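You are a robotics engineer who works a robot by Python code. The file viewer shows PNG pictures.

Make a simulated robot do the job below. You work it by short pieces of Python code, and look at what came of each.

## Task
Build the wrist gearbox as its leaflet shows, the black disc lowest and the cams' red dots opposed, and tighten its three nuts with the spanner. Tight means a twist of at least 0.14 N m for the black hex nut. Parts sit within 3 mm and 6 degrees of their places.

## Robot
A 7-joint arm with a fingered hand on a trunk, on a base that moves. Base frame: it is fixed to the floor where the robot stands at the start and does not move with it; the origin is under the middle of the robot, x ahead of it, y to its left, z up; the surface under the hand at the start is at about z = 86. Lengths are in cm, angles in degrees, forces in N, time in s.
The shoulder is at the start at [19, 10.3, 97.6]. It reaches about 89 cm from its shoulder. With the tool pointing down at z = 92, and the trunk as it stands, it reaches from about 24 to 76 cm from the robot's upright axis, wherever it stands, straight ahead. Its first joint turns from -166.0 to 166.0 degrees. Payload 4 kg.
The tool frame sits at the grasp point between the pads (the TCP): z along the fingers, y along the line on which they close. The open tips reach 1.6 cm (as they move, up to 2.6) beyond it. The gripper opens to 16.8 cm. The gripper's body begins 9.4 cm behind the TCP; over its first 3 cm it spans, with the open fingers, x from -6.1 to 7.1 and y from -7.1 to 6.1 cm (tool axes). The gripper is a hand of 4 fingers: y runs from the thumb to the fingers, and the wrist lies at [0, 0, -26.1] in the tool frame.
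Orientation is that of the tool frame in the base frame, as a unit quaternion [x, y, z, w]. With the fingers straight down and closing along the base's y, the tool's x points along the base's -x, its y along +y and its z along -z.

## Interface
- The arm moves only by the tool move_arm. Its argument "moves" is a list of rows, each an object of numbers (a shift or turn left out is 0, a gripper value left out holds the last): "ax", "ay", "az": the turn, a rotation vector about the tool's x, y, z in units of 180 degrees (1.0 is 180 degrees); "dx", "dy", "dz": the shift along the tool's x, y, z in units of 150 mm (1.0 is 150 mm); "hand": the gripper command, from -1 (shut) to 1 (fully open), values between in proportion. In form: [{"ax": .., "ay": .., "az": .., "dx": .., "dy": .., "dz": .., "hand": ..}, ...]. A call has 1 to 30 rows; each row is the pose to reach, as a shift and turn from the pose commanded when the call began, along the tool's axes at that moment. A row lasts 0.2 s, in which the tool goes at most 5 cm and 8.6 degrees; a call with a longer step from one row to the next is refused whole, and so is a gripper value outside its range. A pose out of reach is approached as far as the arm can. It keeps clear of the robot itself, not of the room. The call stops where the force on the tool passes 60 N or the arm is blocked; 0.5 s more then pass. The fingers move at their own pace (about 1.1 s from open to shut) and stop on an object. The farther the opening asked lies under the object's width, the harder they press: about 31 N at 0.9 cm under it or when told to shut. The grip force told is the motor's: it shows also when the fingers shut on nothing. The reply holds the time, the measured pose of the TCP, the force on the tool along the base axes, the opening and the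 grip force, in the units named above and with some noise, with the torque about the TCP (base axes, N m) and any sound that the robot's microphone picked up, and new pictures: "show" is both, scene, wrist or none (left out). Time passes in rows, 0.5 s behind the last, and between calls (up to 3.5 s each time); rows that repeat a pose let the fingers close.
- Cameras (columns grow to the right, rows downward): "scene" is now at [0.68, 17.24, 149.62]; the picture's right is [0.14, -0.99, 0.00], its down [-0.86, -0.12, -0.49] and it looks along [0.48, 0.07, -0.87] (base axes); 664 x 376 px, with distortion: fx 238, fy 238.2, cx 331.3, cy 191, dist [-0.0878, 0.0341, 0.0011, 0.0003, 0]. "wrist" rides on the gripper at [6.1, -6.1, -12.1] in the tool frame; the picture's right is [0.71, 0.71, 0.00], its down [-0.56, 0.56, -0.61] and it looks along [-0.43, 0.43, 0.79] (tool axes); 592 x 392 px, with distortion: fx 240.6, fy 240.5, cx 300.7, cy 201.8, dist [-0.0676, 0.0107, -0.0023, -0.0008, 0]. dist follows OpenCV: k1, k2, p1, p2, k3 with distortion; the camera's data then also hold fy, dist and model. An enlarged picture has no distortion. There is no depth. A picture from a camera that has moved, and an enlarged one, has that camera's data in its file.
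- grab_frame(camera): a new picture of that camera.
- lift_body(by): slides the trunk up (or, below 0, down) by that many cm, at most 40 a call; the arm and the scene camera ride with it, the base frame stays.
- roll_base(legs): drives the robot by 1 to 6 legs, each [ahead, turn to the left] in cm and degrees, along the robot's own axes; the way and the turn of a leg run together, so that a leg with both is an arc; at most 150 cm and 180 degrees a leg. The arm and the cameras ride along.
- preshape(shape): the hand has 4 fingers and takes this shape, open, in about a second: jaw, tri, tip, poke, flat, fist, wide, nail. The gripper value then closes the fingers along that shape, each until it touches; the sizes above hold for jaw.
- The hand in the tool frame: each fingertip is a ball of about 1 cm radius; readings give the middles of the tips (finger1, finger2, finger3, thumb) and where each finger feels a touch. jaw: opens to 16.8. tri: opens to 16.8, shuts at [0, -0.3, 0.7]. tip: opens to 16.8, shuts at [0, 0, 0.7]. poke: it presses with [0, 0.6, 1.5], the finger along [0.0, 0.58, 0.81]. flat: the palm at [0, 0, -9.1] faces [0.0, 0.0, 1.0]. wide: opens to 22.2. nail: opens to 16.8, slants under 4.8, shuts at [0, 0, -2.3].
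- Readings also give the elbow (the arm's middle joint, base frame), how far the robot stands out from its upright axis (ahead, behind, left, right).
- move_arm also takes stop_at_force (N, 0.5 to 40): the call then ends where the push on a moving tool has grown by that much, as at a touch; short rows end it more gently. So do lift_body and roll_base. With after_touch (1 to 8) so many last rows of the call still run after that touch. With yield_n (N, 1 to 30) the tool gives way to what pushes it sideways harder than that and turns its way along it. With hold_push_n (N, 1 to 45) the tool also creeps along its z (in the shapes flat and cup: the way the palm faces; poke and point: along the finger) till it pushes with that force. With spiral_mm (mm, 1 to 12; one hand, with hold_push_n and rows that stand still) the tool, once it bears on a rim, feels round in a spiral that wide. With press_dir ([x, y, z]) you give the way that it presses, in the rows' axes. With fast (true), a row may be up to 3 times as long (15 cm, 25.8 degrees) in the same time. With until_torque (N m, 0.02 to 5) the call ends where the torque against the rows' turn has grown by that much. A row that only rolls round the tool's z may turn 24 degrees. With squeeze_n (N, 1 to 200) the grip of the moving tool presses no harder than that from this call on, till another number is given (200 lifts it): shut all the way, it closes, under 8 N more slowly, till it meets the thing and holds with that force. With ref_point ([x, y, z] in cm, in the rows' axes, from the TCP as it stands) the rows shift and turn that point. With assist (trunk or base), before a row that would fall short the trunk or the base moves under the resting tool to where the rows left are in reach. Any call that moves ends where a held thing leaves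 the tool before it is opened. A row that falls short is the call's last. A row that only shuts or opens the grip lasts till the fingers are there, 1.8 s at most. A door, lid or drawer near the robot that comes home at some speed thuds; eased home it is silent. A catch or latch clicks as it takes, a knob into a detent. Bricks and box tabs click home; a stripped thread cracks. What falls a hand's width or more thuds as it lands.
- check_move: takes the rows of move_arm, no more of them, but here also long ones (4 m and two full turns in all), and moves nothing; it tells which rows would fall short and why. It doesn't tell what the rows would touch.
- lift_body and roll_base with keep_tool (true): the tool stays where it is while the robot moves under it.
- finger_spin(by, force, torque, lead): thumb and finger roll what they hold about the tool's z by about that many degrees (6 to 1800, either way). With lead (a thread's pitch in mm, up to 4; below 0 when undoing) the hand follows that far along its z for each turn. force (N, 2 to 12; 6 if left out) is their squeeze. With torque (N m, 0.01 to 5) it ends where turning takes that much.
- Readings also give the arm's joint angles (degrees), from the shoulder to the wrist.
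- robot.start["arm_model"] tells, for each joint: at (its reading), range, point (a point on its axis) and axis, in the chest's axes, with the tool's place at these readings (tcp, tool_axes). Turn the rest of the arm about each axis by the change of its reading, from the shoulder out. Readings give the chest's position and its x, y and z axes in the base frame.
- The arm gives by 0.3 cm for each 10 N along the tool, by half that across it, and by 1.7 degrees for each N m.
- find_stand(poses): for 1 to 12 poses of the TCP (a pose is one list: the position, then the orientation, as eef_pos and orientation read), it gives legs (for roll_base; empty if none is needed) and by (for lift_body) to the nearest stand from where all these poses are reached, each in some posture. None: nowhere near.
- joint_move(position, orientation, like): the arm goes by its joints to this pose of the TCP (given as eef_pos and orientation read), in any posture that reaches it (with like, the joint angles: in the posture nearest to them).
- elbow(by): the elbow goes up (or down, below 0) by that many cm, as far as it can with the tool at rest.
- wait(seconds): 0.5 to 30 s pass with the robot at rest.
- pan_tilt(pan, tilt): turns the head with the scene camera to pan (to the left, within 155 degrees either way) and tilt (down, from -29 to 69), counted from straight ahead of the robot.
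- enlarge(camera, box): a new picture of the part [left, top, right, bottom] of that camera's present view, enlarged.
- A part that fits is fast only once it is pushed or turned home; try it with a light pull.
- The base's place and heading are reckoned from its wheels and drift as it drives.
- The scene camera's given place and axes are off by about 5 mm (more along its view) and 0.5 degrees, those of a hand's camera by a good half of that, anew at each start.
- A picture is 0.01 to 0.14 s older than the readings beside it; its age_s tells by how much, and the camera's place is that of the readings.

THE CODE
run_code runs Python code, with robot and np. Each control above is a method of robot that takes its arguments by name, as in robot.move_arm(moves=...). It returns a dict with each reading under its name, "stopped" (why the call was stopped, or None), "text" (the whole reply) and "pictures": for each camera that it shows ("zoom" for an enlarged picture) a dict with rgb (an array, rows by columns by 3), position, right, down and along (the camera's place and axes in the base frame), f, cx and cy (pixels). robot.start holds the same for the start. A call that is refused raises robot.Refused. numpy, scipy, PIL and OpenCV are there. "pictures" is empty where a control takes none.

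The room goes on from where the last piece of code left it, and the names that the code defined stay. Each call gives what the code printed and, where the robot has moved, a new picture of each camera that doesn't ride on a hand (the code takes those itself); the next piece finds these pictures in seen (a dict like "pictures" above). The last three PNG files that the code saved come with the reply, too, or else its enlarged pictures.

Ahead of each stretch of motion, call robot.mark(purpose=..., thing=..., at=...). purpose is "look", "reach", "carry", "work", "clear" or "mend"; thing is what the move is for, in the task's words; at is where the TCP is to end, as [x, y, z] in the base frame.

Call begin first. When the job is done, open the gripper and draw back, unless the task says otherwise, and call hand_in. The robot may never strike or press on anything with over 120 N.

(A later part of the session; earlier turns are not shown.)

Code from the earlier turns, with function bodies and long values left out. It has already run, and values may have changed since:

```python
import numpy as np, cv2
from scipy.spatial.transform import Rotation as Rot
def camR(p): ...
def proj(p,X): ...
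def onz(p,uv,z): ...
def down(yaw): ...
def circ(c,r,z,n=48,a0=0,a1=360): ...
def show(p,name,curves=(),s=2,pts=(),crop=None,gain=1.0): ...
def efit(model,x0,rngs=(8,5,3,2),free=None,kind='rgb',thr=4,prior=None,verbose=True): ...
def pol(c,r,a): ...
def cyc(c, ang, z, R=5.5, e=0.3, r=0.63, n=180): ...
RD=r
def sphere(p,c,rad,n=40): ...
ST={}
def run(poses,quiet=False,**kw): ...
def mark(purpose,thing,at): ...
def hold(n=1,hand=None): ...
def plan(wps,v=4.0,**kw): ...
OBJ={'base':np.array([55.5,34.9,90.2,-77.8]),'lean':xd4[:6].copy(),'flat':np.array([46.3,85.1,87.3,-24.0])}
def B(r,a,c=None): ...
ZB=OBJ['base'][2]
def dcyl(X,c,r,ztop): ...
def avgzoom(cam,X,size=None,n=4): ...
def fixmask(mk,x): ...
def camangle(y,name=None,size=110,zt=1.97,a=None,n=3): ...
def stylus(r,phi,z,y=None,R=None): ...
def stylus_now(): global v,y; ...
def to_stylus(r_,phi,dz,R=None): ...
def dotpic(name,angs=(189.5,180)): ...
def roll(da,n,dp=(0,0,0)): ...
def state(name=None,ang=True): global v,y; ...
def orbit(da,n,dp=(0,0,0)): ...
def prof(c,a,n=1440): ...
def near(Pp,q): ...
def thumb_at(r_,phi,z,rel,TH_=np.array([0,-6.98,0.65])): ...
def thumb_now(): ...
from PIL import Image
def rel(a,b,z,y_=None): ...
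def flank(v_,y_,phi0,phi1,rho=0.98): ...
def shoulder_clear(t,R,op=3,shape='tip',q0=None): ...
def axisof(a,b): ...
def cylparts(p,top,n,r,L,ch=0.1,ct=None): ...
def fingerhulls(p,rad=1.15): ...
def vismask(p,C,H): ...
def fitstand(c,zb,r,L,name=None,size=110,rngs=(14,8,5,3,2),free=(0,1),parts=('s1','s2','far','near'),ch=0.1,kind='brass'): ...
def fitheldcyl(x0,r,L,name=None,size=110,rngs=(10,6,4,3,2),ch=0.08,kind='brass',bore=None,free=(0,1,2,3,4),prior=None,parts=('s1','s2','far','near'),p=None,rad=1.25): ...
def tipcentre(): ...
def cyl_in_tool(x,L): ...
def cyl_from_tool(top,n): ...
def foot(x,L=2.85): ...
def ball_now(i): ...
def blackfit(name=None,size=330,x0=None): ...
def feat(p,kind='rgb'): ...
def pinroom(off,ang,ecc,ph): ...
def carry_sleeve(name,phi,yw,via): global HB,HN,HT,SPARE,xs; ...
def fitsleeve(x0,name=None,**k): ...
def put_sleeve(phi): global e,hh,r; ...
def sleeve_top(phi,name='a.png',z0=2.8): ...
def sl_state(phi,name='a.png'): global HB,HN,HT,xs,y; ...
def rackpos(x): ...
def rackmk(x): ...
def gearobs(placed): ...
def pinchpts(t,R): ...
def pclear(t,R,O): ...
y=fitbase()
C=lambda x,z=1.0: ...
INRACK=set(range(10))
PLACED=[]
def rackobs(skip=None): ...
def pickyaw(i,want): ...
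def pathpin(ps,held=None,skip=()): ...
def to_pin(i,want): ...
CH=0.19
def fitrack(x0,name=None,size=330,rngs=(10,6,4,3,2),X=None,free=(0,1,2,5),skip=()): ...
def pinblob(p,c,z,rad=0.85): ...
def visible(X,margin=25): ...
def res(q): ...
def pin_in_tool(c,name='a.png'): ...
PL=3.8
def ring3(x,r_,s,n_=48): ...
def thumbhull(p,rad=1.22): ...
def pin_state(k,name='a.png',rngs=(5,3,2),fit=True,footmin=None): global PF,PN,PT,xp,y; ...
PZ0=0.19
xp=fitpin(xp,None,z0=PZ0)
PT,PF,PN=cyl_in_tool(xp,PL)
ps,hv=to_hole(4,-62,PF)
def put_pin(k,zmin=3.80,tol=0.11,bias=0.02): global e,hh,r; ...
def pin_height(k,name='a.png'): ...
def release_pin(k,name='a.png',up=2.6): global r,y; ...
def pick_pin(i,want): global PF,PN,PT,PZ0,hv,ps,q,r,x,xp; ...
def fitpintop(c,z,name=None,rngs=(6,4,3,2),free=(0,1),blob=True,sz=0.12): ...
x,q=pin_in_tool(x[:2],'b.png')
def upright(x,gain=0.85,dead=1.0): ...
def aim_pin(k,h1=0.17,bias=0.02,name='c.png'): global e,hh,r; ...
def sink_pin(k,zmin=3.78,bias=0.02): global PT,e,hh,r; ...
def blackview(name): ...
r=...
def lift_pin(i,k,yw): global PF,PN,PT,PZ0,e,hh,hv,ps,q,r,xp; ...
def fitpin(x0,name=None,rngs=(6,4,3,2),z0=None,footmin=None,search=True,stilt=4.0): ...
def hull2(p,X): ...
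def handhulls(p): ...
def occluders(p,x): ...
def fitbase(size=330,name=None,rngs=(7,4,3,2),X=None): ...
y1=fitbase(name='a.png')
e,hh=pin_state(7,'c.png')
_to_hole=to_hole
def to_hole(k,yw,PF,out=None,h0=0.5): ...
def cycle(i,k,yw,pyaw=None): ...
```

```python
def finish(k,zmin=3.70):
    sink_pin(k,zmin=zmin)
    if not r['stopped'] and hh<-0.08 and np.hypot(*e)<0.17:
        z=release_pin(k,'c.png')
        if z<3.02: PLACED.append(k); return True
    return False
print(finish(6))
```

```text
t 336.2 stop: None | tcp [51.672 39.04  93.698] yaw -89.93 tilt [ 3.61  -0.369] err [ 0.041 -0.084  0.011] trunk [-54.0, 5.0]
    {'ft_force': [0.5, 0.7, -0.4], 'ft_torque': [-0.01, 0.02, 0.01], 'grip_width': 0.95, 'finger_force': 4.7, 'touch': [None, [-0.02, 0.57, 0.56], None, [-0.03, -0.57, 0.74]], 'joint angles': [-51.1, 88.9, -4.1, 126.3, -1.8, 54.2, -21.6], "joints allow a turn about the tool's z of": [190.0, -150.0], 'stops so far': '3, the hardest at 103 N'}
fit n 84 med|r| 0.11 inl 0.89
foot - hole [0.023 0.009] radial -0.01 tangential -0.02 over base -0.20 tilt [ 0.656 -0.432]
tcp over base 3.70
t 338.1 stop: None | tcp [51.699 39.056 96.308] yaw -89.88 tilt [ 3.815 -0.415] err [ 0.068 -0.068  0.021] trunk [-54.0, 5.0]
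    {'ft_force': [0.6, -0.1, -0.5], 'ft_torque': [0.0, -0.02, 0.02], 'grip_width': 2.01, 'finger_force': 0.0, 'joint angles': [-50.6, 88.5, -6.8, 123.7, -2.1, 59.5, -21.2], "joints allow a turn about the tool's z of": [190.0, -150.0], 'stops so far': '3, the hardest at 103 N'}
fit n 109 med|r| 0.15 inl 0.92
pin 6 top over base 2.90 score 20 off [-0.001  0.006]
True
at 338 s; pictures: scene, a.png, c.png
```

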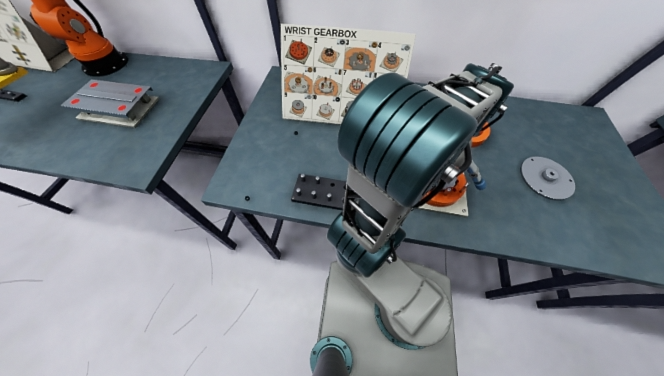

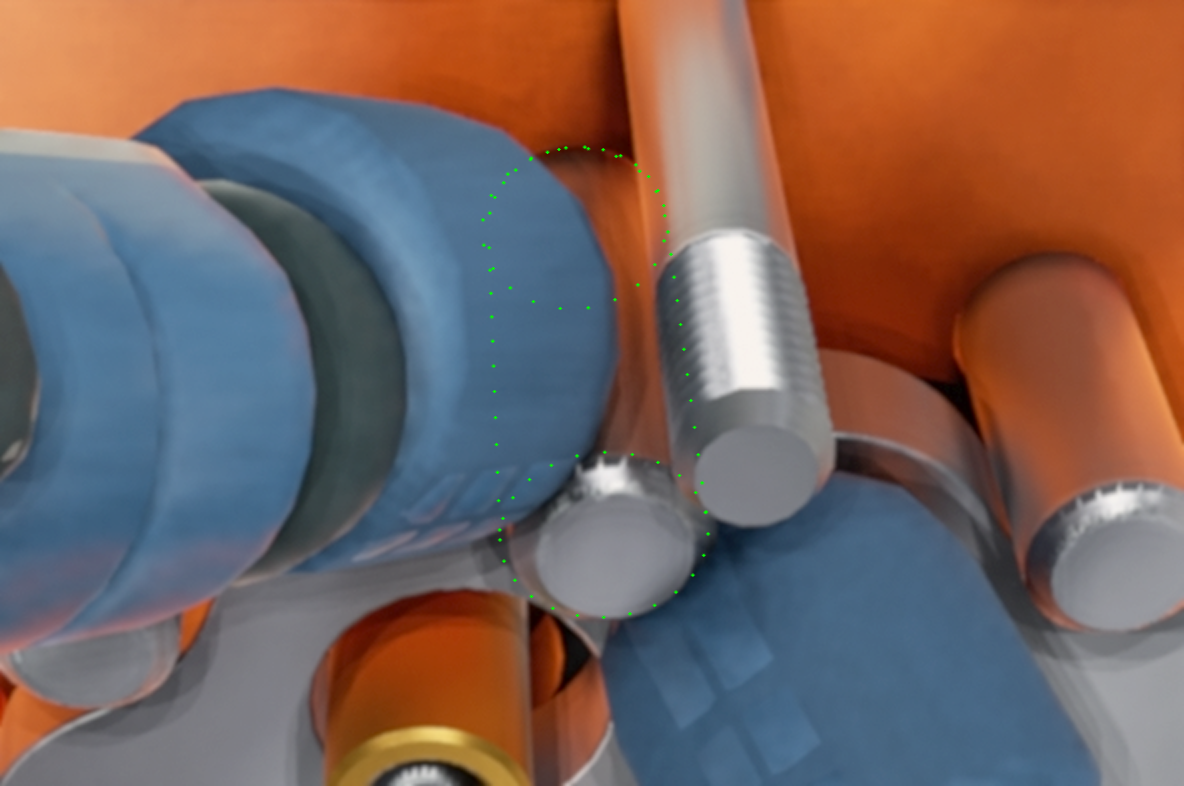

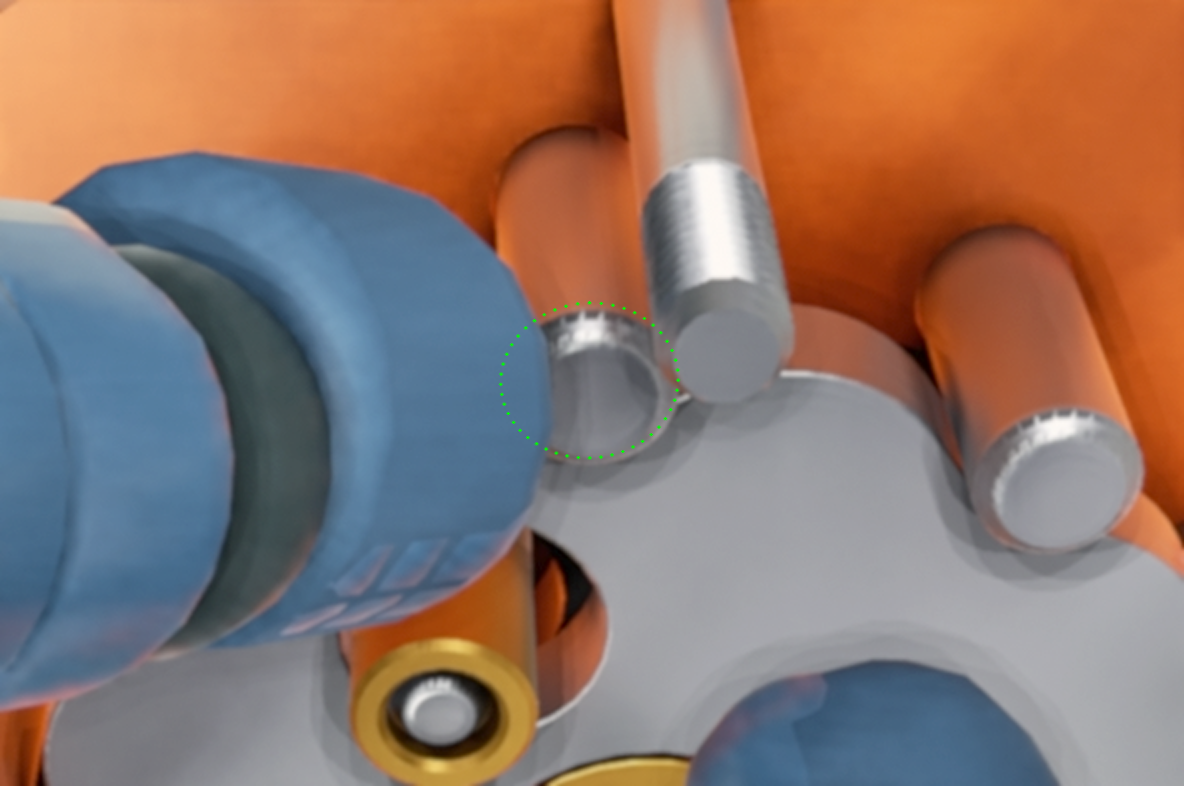

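```python
PRE=Rot.from_rotvec([np.radians(3.5),0,0]); PN0=np.array([0,np.sin(np.radians(3.5)),-np.cos(np.radians(3.5))])
if (down(0)*PRE).apply(PN0)[2]<0.9999: PRE=PRE.inv()
print((down(0)*PRE).apply(PN0))
import itertools
YW=np.arange(-170,41,3)
def besty(k,placed):
    O=gearobs(placed); c=[]
    for yw in YW:
        R=down(yw)*PRE; t=np.r_[B(5.5,36*k),ZB-0.2]-R.apply([0.03,-0.1,3.9]); c.append(pclear(t,R,O)[0])
    c=np.array(c); pk=[(int(YW[i]),c[i]) for i in range(1,len(c)-1) if c[i]>=c[i-1] and c[i]>c[i+1] and c[i]>0.1]; return pk
for k,pl in ((9,[]),(0,[9]),(0,[]),(9,[0]),(3,[]),(1,[9,0]),(2,[3,1]),(2,[3]),(1,[0,2])): print(k,pl,besty(k,PLACED+pl))
```

```text
[ 0. -0.  1.]
9 [] [(-107, np.float64(0.15)), (-86, np.float64(0.33)), (-68, np.float64(0.18))]
0 [9] [(-38, np.float64(0.24))]
0 [] [(-107, np.float64(0.45)), (-38, np.float64(0.24))]
9 [0] [(-107, np.float64(0.12)), (-68, np.float64(0.18))]
3 [] [(-158, np.float64(0.16)), (-29, np.float64(0.33)), (1, np.float64(0.45)), (22, np.float64(0.13))]
1 [9, 0] [(-167, np.float64(1.48)), (-128, np.float64(0.18)), (-35, np.float64(0.15)), (-14, np.float64(0.47)), (10, np.float64(1.62))]
2 [3, 1] [(-113, np.float64(0.53)), (-83, np.float64(0.44)), (1, np.float64(0.12)), (28, np.float64(0.17))]
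2 [3] [(-113, np.float64(0.53)), (-83, np.float64(0.44)), (1, np.float64(0.12)), (28, np.float64(0.17))]
1 [0, 2] [(-155, np.float64(0.92)), (-128, np.float64(0.18)), (-35, np.float64(0.12)), (-11, np.float64(0.12)), (28, np.float64(1.09))]
at 338 s; pictures: none, as the robot has not moved
```

```python
def to_hole(k,yw,PF,h0=0.45):
    out=0.27 if k in(6,9) else 0.33
    R=down(yw)*PRE; c=B(5.5+out,36*k); hv=np.r_[c,ZB+h0]-R.apply(PF); p0=ST['CP'].copy()
    O=gearobs(PLACED); O.update(rackobs()); O['grey']=(B(0,0),4.9,ZB+2)
    for H_ in (97.8,98.6,99.4,100.2,101):
        wps=[(p0+[0,0,1.6],None,None,0.9),(p0+[0,0,4.2],None,None,2.0)]
        d=hv[:2]-p0[:2]; u=d/np.linalg.norm(d); Rm_=Rot.from_rotvec((R*ST['CR'].inv()).as_rotvec()*0.2)*ST['CR']
        wps+=[(np.r_[p0[:2]+u*3,H_-0.6],Rm_,None),(np.r_[hv[:2]-u*0.6,H_],R,None),(np.r_[hv[:2],hv[2]+2.4],R,None,2.0),(hv,R,None,1.2)]
        ps=plan(wps,blend=0.9,v=4.5,w=8)
        pts=np.array([p_+R_.apply(PF) for p_,R_,_ in ps]); pts=np.vstack([pts[i]+(pts[i+1]-pts[i])*f for i in range(len(pts)-1) for f in (0,.25,.5,.75)]); pts=pts[(np.linalg.norm(pts[:,:2]-c,axis=1)>0.6)&(np.linalg.norm(pts[:,:2]-p0[:2],axis=1)>0.8)]
        cl=min(float(dcyl(pts,*o).min()-0.6) for o in O.values())
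        cf=min(pclear(p_,R_,O)[0] for p_,R_,_ in ps if np.linalg.norm(p_[:2]-hv[:2])>1.0 and np.linalg.norm(p_[:2]-p0[:2])>0.8)
        if cl>0.9 and cf>1.0: break
    print('carry height',H_,'foot %.2f fingers %.2f'%(cl,cf)); return ps,hv
def lift_pin(i,k,yw):
    global r,xp,PT,PF,PN,PZ0,ps,hv,e,hh,q
    t0,R=ST['M']; d=np.array([q[0]-0.03,q[1]-tipcentre()[1],q[2]-0.2]); d=np.where(np.abs(d)>0.14,d*0.8,0)
    if d.any(): r=run([(ST['CP']+R.apply(d),ST['CR'],None)],quiet=True)
    r=run(hold(1,-1.0),squeeze_n=4,quiet=True)
    tc=RD.get('touch'); assert tc and tc[1] and tc[3] and RD['grip_width']>0.35,RD
    INRACK.discard(i); q=q-d; PZ0=float(q[2]); print('held',RD['grip_width'],tc)
    PT=np.array([q[0],tipcentre()[1]+0.1,q[2]]); PN=PN0.copy(); PF=PT-PN*PL
    ps,hv=to_hole(k,yw,PF); w,sh,wh=pathpin(ps,PF); assert sh>10.3 and w>-0.05
    mark('carry','steel pin',hv)
    r=run(ps); assert not r['stopped']
    e,hh=pin_state(k,rngs=(9,5,3,2))
def upright(x,gain=0.85,dead=1.3):
    n=axisof(*x[3:5]); rv=np.cross(n,[0,0,1.]); return Rot.from_rotvec(rv*gain) if np.degrees(np.linalg.norm(rv))>dead else Rot.identity()
ok=cycle(2,9,-86)
```

```text
pick yaw -62 1.28 20.0
10 rows; fingers (0.9, 'stud1', 0) shoulder 18.7 foot None
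every row is in reach
hover: pin [37.545 63.133] [37.422 63.165 90.574] (72, 0.5) err [-0.024 -0.012 -0.1  ]
pin top [37.715 63.089 90.413] (123, 0.25) in tool [0.064 0.114 0.266] tips [[0.02, 2.17, 0.7], [0.04, -2.2, 0.66]]
True
held 0.7 [None, [-0.01, 0.72, 0.76], None, [0.02, -0.51, 0.7]]
carry height 98.6 foot 0.97 fingers 1.74
16 rows; fingers (0.19, 'stud1', 15) shoulder 16.7 foot (0.58, 'stud2', 14)
t 346.3 stop: None | tcp [53.39  29.746 94.374] yaw -85.95 tilt [3.4   0.145] err [-0.01  -0.217 -0.14 ] trunk [-54.0, 5.0]
    {'ft_force': [-0.3, 0.1, -0.4], 'ft_torque': [0.02, 0.0, -0.02], 'grip_width': 0.43, 'finger_force': 4.8, 'touch': [None, [0.03, 0.66, 0.64], None, [0.03, -0.51, 0.79]], 'joint angles': [-34.8, 87.6, -1.1, 121.7, -3.9, 56.7, -38.5], "joints allow a turn about the tool's z of": [210.0, -130.0], 'stops so far': '3, the hardest at 103 N'}
fit n 52 med|r| 0.14 inl 0.88
pin [(32, 0.77), (11, 0.58), (22, 0.44), (16, 1.03)] top [0.087 0.169 0.239] foot [0.116 0.056 4.038] tips y 0.09
foot - hole [ 0.138 -0.535] radial 0.43 tangential 0.34 over base 0.28 tilt [-1.67 -0.47]
at 346 s; pictures: scene, b.png, a.png
```

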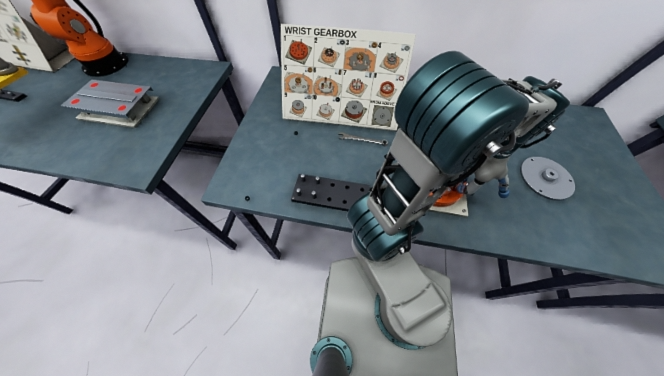

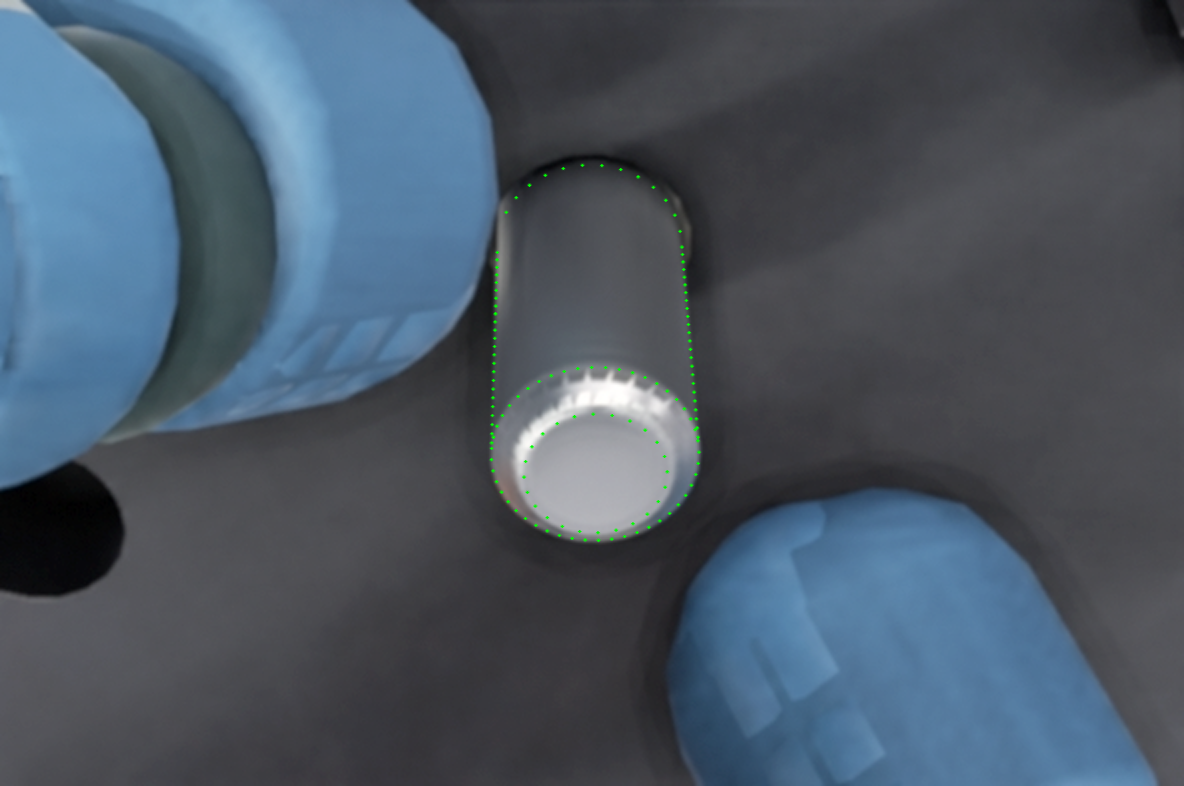

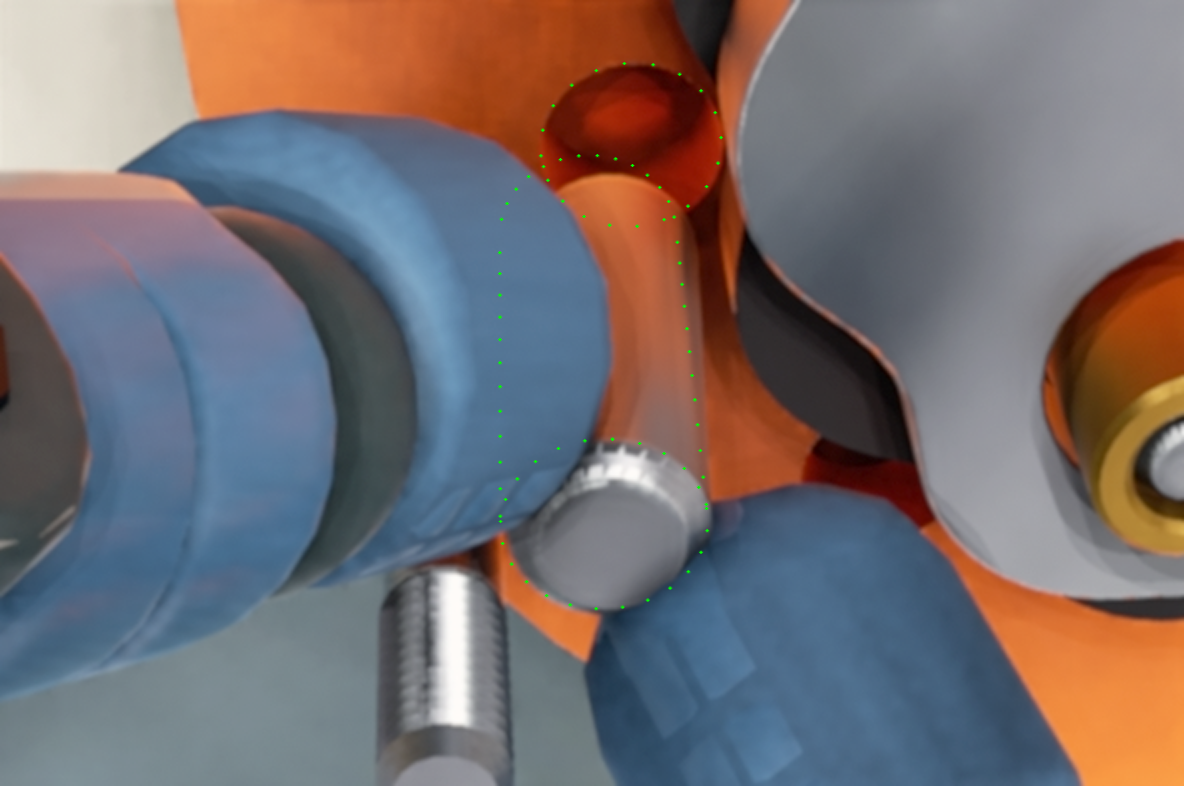

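```python
_fitpin2=fitpin
def footsearch(p,x,rng=16,footmin=None):
    H=thumbhull(p); F=feat(p,'rgb'); Gx=np.gradient(F,axis=1); Gy=np.gradient(F,axis=0); cp=cylparts(p,x[:3],axisof(*x[3:5]),0.6,PL,CH); U=[]
    for C,wt in ((cp['near'],np.ones(28)),(cp['s2'],np.linspace(0.08,0.92,24))):
        uv=proj(p,C); tt=np.gradient(uv,axis=0); tt/=np.linalg.norm(tt,axis=1)[:,None]; m=vismask(p,C,H); U.append(np.c_[uv,tt[:,1],-tt[:,0],wt][m])
    U=np.vstack(U); sc=[]
    for a in np.arange(-rng,rng+.1,1):
        for b in np.arange(-rng,rng+.1,1):
            iu=np.clip(np.round(U[:,0]+a*U[:,4]).astype(int),0,F.shape[1]-1); iv=np.clip(np.round(U[:,1]+b*U[:,4]).astype(int),0,F.shape[0]-1)
            g=np.linalg.norm(Gx[iv,iu]*U[:,2:3]+Gy[iv,iu]*U[:,3:4],axis=1); sc.append((np.sqrt(np.minimum(g,15)).mean()-0.0004*(a*a+b*b),a,b))
    s,a,b=max(sc); f=foot(x,PL); f=onz(p,proj(p,f)[0]+[a,b],f[2])[0]; n=x[:3]-f; x=x.copy(); x[3:5]=np.degrees(np.arctan(n[:2]/n[2])); return x
def fitpin(x0,name=None,rngs=(4,3,2),z0=None,footmin=None,**kw):
    x=np.array(x0[:5],float)
    if rngs[0]>6:
        p=avgzoom('wrist',x[:3]-[0,0,1.6],110,n=2); x=footsearch(p,x); rngs=(4,3,2)
    x=_fitpin2(x,None,rngs=rngs,z0=z0,footmin=footmin,**kw); return x
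e,hh=pin_state(9,'a.png',rngs=(9,4,3,2))
if fitpin.q[3][0]>=8 and fitpin.q[3][1]<0.6: d=aim_pin(9); print(d)
```

```text
fit n 56 med|r| 0.13 inl 0.95
pin [(30, 0.53), (14, 1.49), (24, 0.29), (20, 0.07)] top [0.096 0.167 0.211] foot [0.121 0.275 4.01 ] tips y 0.09
foot - hole [ 0.356 -0.516] radial 0.33 tangential 0.53 over base 0.32 tilt [-5.003 -0.64 ]
fit n 48 med|r| 0.12 inl 0.98
pin [(30, 0.5), (15, 1.77), (18, 0.3), (16, 0.11)] top [0.112 0.152 0.184] foot [0.132 0.284 3.982] tips y 0.09
foot - hole [0.005 0.085] radial -0.08 tangential -0.03 over base 0.32 tilt [-1.256 -0.098]
0.10407702078500185
at 347 s; pictures: scene, a.png, c.png
```

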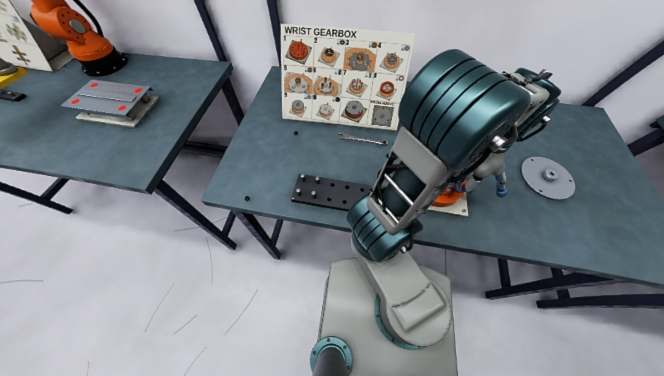

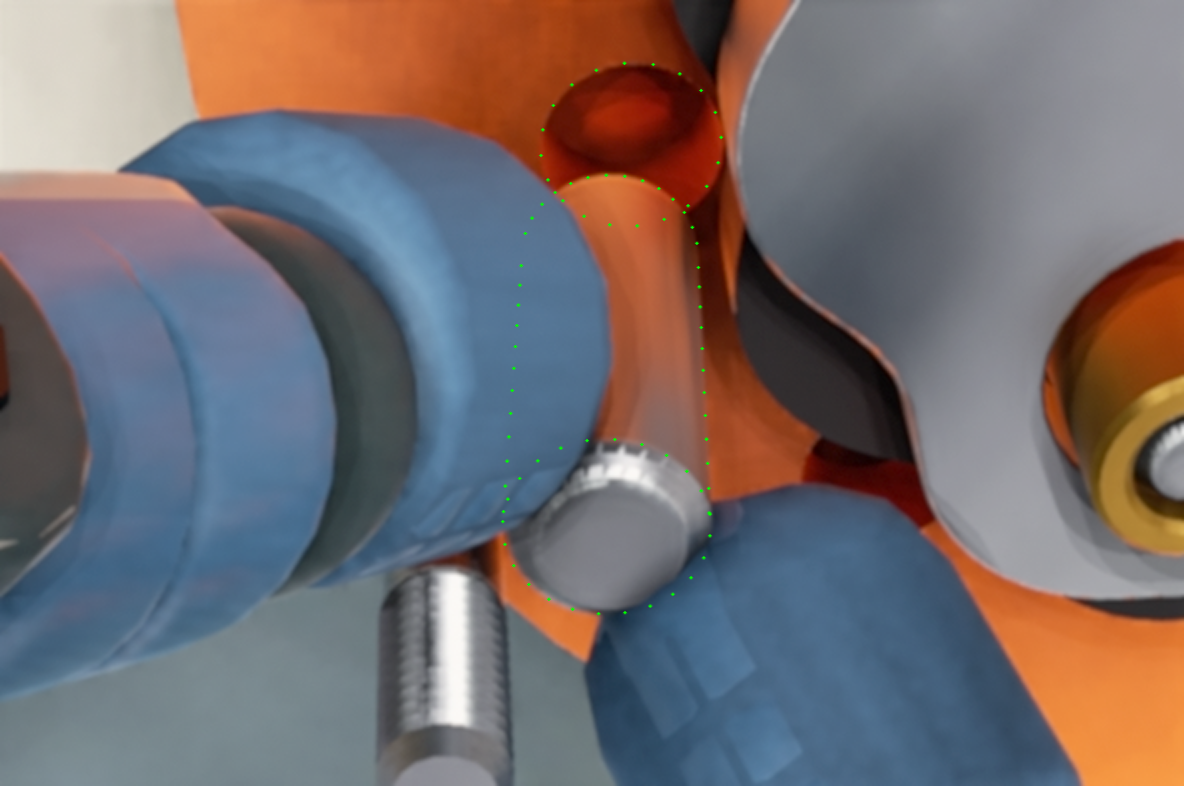

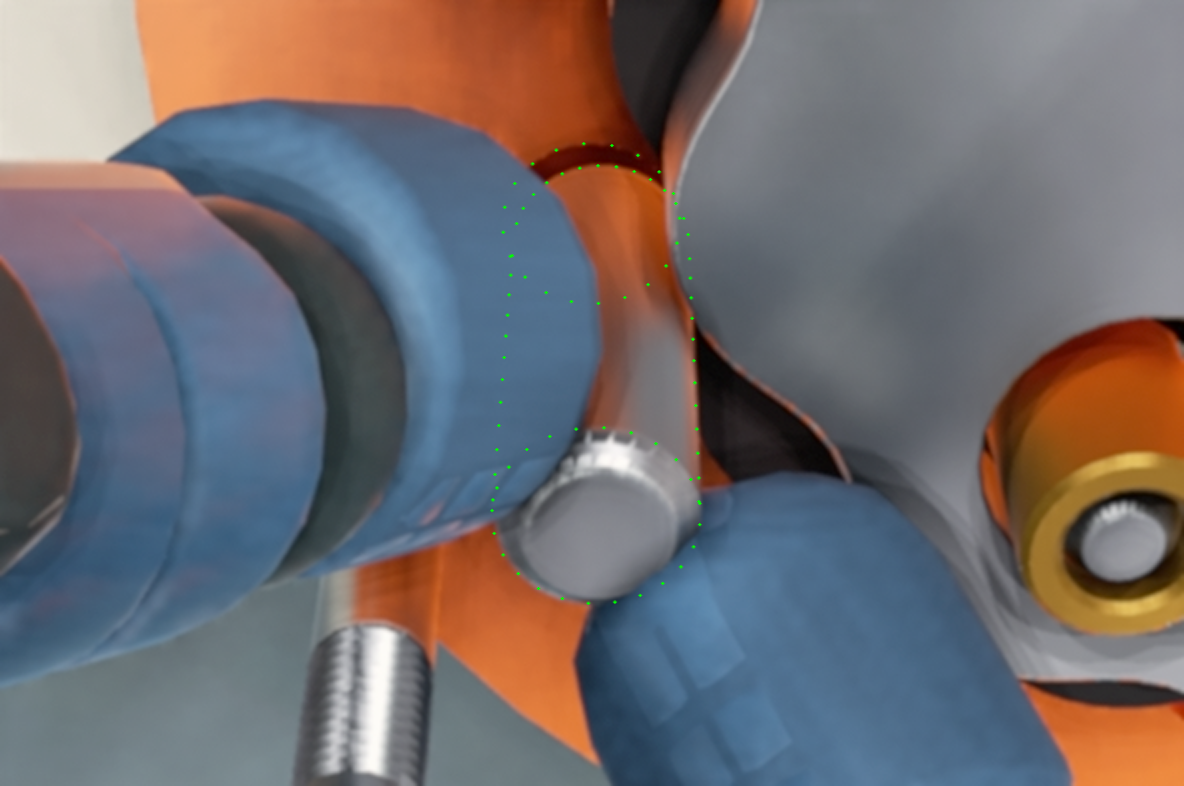

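```python
print(finish(9,zmin=3.78))
```

```text
t 348.4 stop: None | tcp [53.425 30.134 93.8  ] yaw -86.05 tilt [-0.574 -0.243] err [ 0.105 -0.273 -0.067] trunk [-54.0, 5.0]
    {'ft_force': [0.5, 0.0, 0.0], 'ft_torque': [0.02, -0.02, 0.0], 'grip_width': 0.43, 'finger_force': 4.6, 'touch': [None, [-0.06, 0.73, 0.69], None, [0.0, -0.51, 0.65]], 'joint angles': [-35.2, 83.8, 1.7, 119.8, 1.3, 59.0, -38.6], "joints allow a turn about the tool's z of": [210.0, -130.0], 'stops so far': '3, the hardest at 103 N'}
fit n 42 med|r| 0.15 inl 0.98
foot - hole [-0.065 -0.084] radial 0.10 tangential -0.02 over base -0.32 tilt [-1.39  -0.193]
tcp over base 3.66
t 350.3 stop: None | tcp [53.261 30.229 96.469] yaw -86.04 tilt [-0.595 -0.364] err [-0.059 -0.178  0.002] trunk [-54.0, 5.0]
    {'ft_force': [0.2, -0.9, 0.0], 'ft_torque': [0.04, 0.01, 0.01], 'grip_width': 1.83, 'finger_force': 0.0, 'joint angles': [-34.6, 83.0, -1.1, 117.0, 1.5, 64.4, -38.7], "joints allow a turn about the tool's z of": [210.0, -130.0], 'stops so far': '3, the hardest at 103 N'}
fit n 83 med|r| 0.19 inl 0.89
pin 9 top over base 2.94 score 18 off [-0.002  0.026]
True
at 350 s; pictures: scene, a.png, c.png
```

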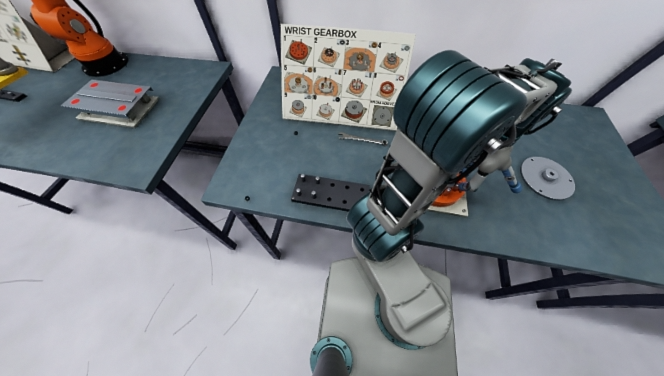

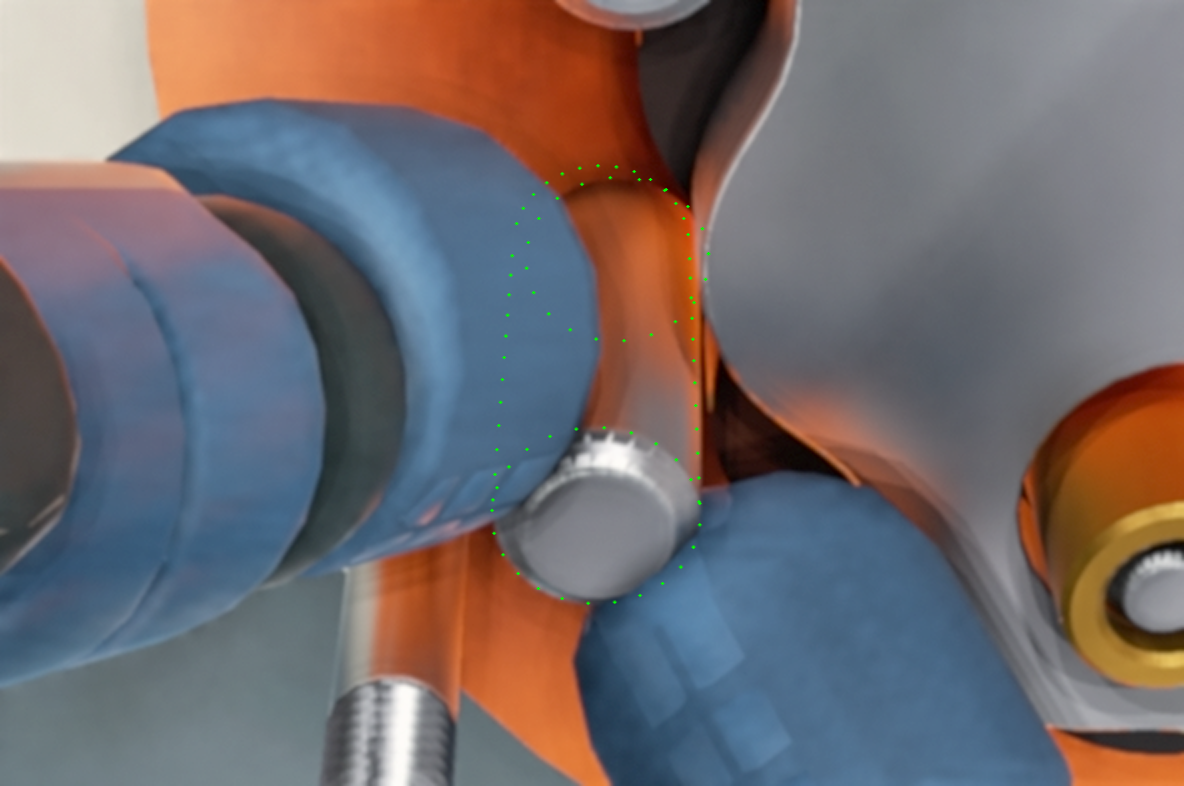

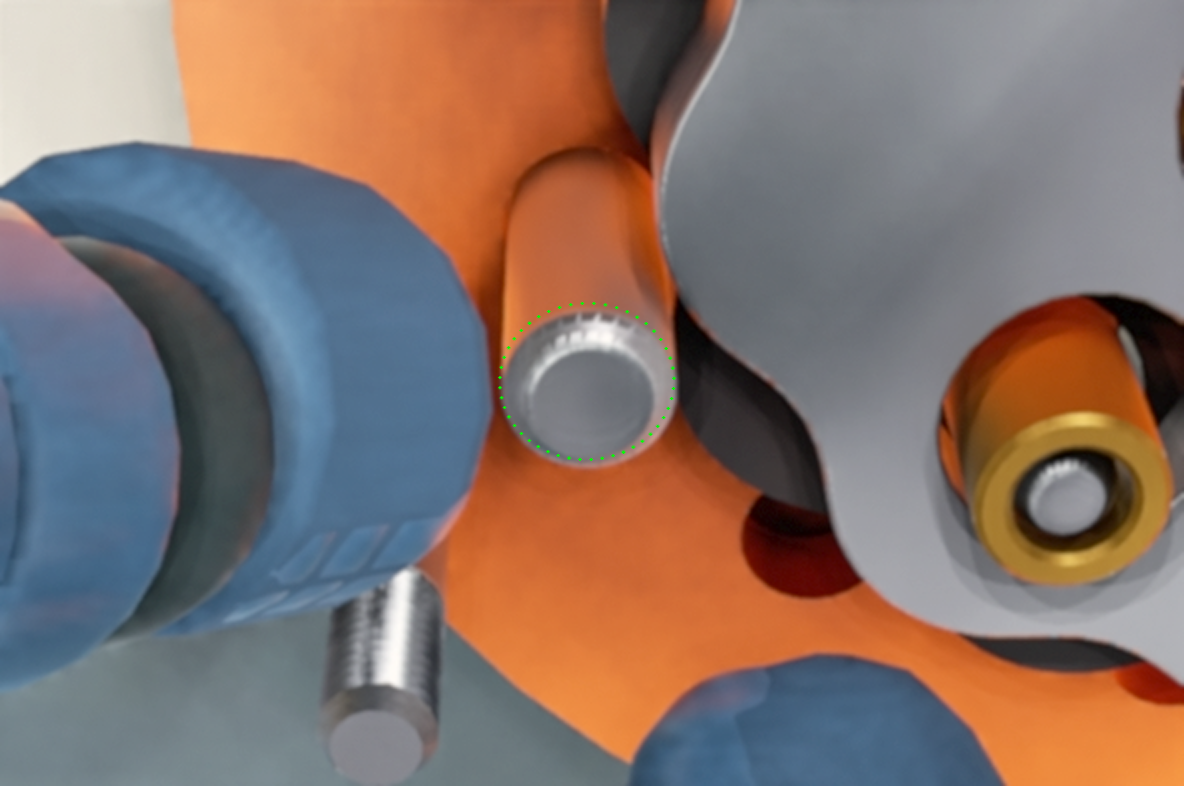

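```python
PN0=np.array([0,np.sin(np.radians(2.0)),-np.cos(np.radians(2.0))]); PRE=Rot.from_rotvec(PRE.as_rotvec()*2/3.5); print((down(0)*PRE).apply(PN0))
ok=cycle(6,0,-38)
```

```text
[0. 0. 1.]
pick yaw -38 1.85 23.0
13 rows; fingers (1.1, 'p6', 12) shoulder 18.3 foot None
every row is in reach
hover: pin [41.52  68.637] [41.545 68.641 90.309] (125, 0.21) err [-0.182 -0.237 -0.242]
pin top [41.429 68.641 90.407] (112, 0.36) in tool [ 0.063 -0.101  0.141] tips [[-0.01, 2.03, 0.66], [-0.01, -2.09, 0.55]]
True
held 0.92 [None, [0.07, 0.59, 0.57], None, [-0.07, -0.49, 0.73]]
carry height 100.2 foot 0.94 fingers 3.19
19 rows; fingers (0.63, 'pin7', 18) shoulder 18.2 foot (1.16, 'shaft', 12)
t 360.0 stop: None | tcp [57.026 29.343 94.334] yaw -37.77 tilt [1.287 1.334] err [ 0.013 -0.181 -0.063] trunk [-54.0, 5.0]
    {'ft_force': [-0.1, -0.1, -0.3], 'ft_torque': [0.01, -0.02, -0.02], 'grip_width': 0.86, 'finger_force': 3.8, 'touch': [None, [0.03, 0.62, 0.55], None, [-0.03, -0.57, 0.61]], 'joint angles': [-32.8, 81.7, 6.2, 112.9, -3.7, 60.5, -83.0], "joints allow a turn about the tool's z of": [250.0, -90.0], 'stops so far': '3, the hardest at 103 N'}
fit n 46 med|r| 0.13 inl 0.91
pin [(24, 0.86), (14, 0.63), (20, 0.38), (19, 0.15)] top [0.005 0.105 0.11 ] foot [ 0.044 -0.084  3.905] tips y 0.02
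foot - hole [ 0.117 -0.538] radial 0.55 tangential 0.00 over base 0.40 tilt [0.918 0.565]
fit n 47 med|r| 0.13 inl 0.87
pin [(25, 0.68), (14, 0.44), (19, 1.37), (20, 0.09)] top [0.013 0.093 0.103] foot [ 0.047 -0.079  3.899] tips y 0.02
foot - hole [-0.014 -0.102] radial 0.10 tangential -0.04 over base 0.17 tilt [0.636 0.466]
aim 0.08489690815010074
at 361 s; pictures: scene, b.png, a.png, c.png
```

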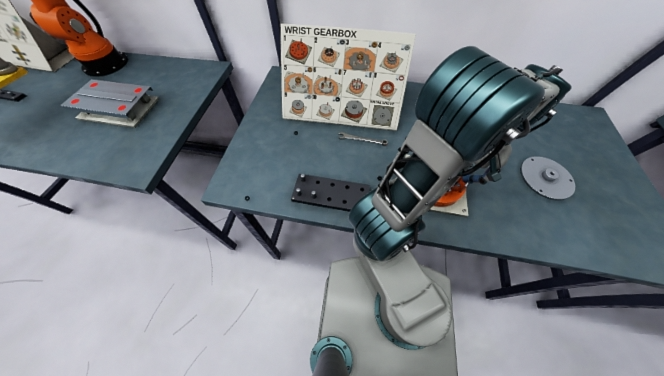

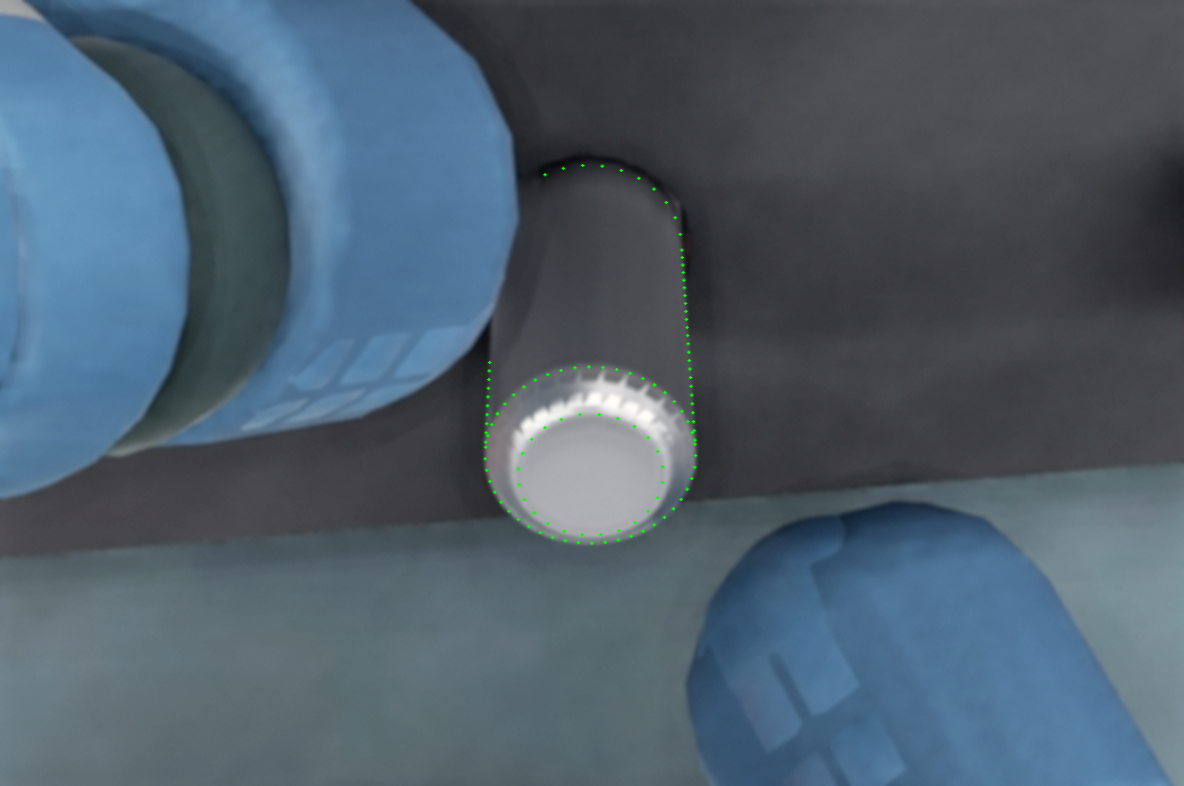

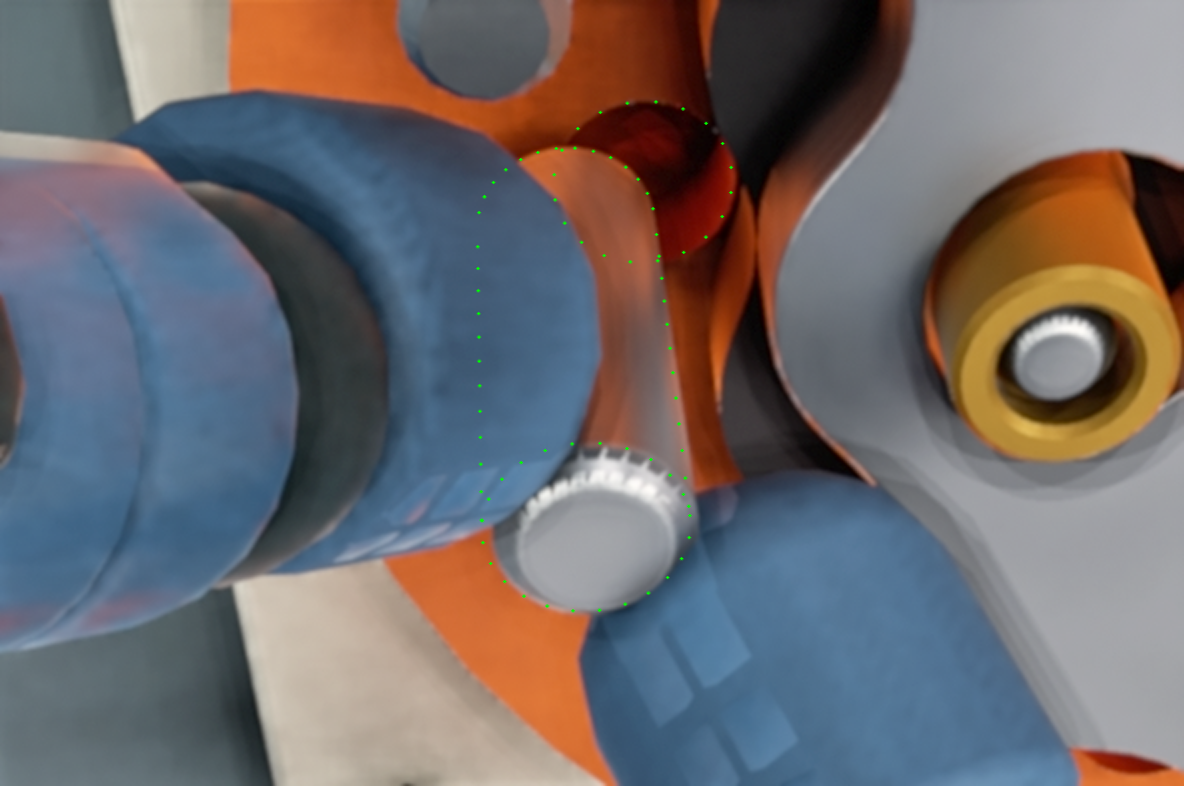

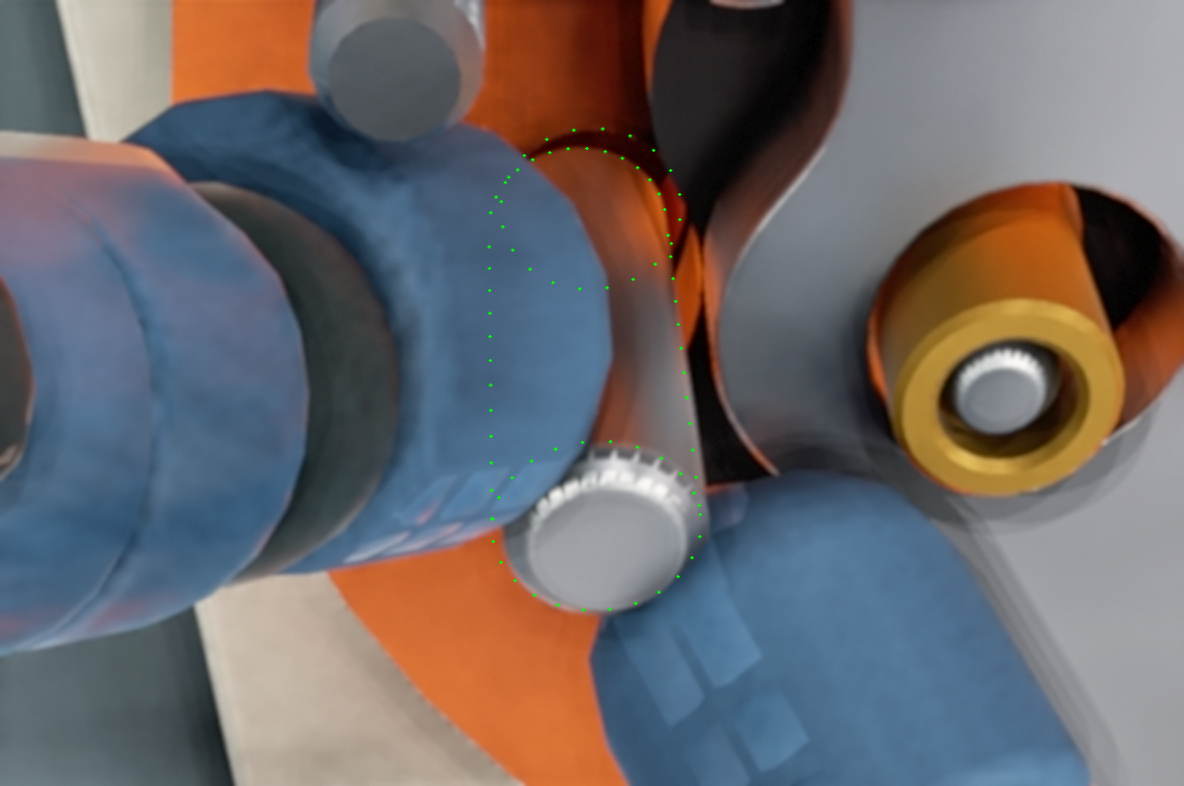

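```python
done=finish(0,zmin=3.70); print(done)
if done:
    Image.open('c.png').save('d.png'); ok=cycle(1,3,-2,pyaw=-25)
```

```text
t 361.6 stop: None | tcp [56.858 29.91  93.931] yaw -37.74 tilt [1.345 1.251] err [-0.059 -0.208  0.133] trunk [-54.0, 5.0]
    {'ft_force': [-0.6, -0.3, 1.3], 'ft_torque': [-0.01, 0.01, 0.0], 'grip_width': 0.92, 'finger_force': 3.5, 'touch': [None, [-0.05, 0.47, 0.55], None, [-0.03, -0.63, 0.66]], 'joint angles': [-33.5, 81.8, 6.0, 114.0, -3.6, 59.5, -82.6], "joints allow a turn about the tool's z of": [250.0, -90.0], 'stops so far': '3, the hardest at 103 N'}
fit n 43 med|r| 0.24 inl 0.70
foot - hole [0.113 0.041] radial -0.02 tangential 0.12 over base -0.15 tilt [0.65  0.491]
tcp over base 3.75
t 363.5 stop: None | tcp [56.82  30.12  96.274] yaw -37.72 tilt [1.357 1.287] err [-0.097  0.003 -0.124] trunk [-54.0, 5.0]
    {'ft_force': [0.5, -0.3, 0.4], 'ft_torque': [-0.01, 0.03, -0.01], 'grip_width': 1.76, 'finger_force': 0.1, 'joint angles': [-32.8, 81.2, 3.7, 111.9, -4.1, 64.0, -82.0], "joints allow a turn about the tool's z of": [250.0, -90.0], 'stops so far': '3, the hardest at 103 N'}
fit n 84 med|r| 0.23 inl 0.81
pin 0 top over base 3.18 score 6 off [0.012 0.003]
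False
at 364 s; pictures: scene, a.png, c.png
```

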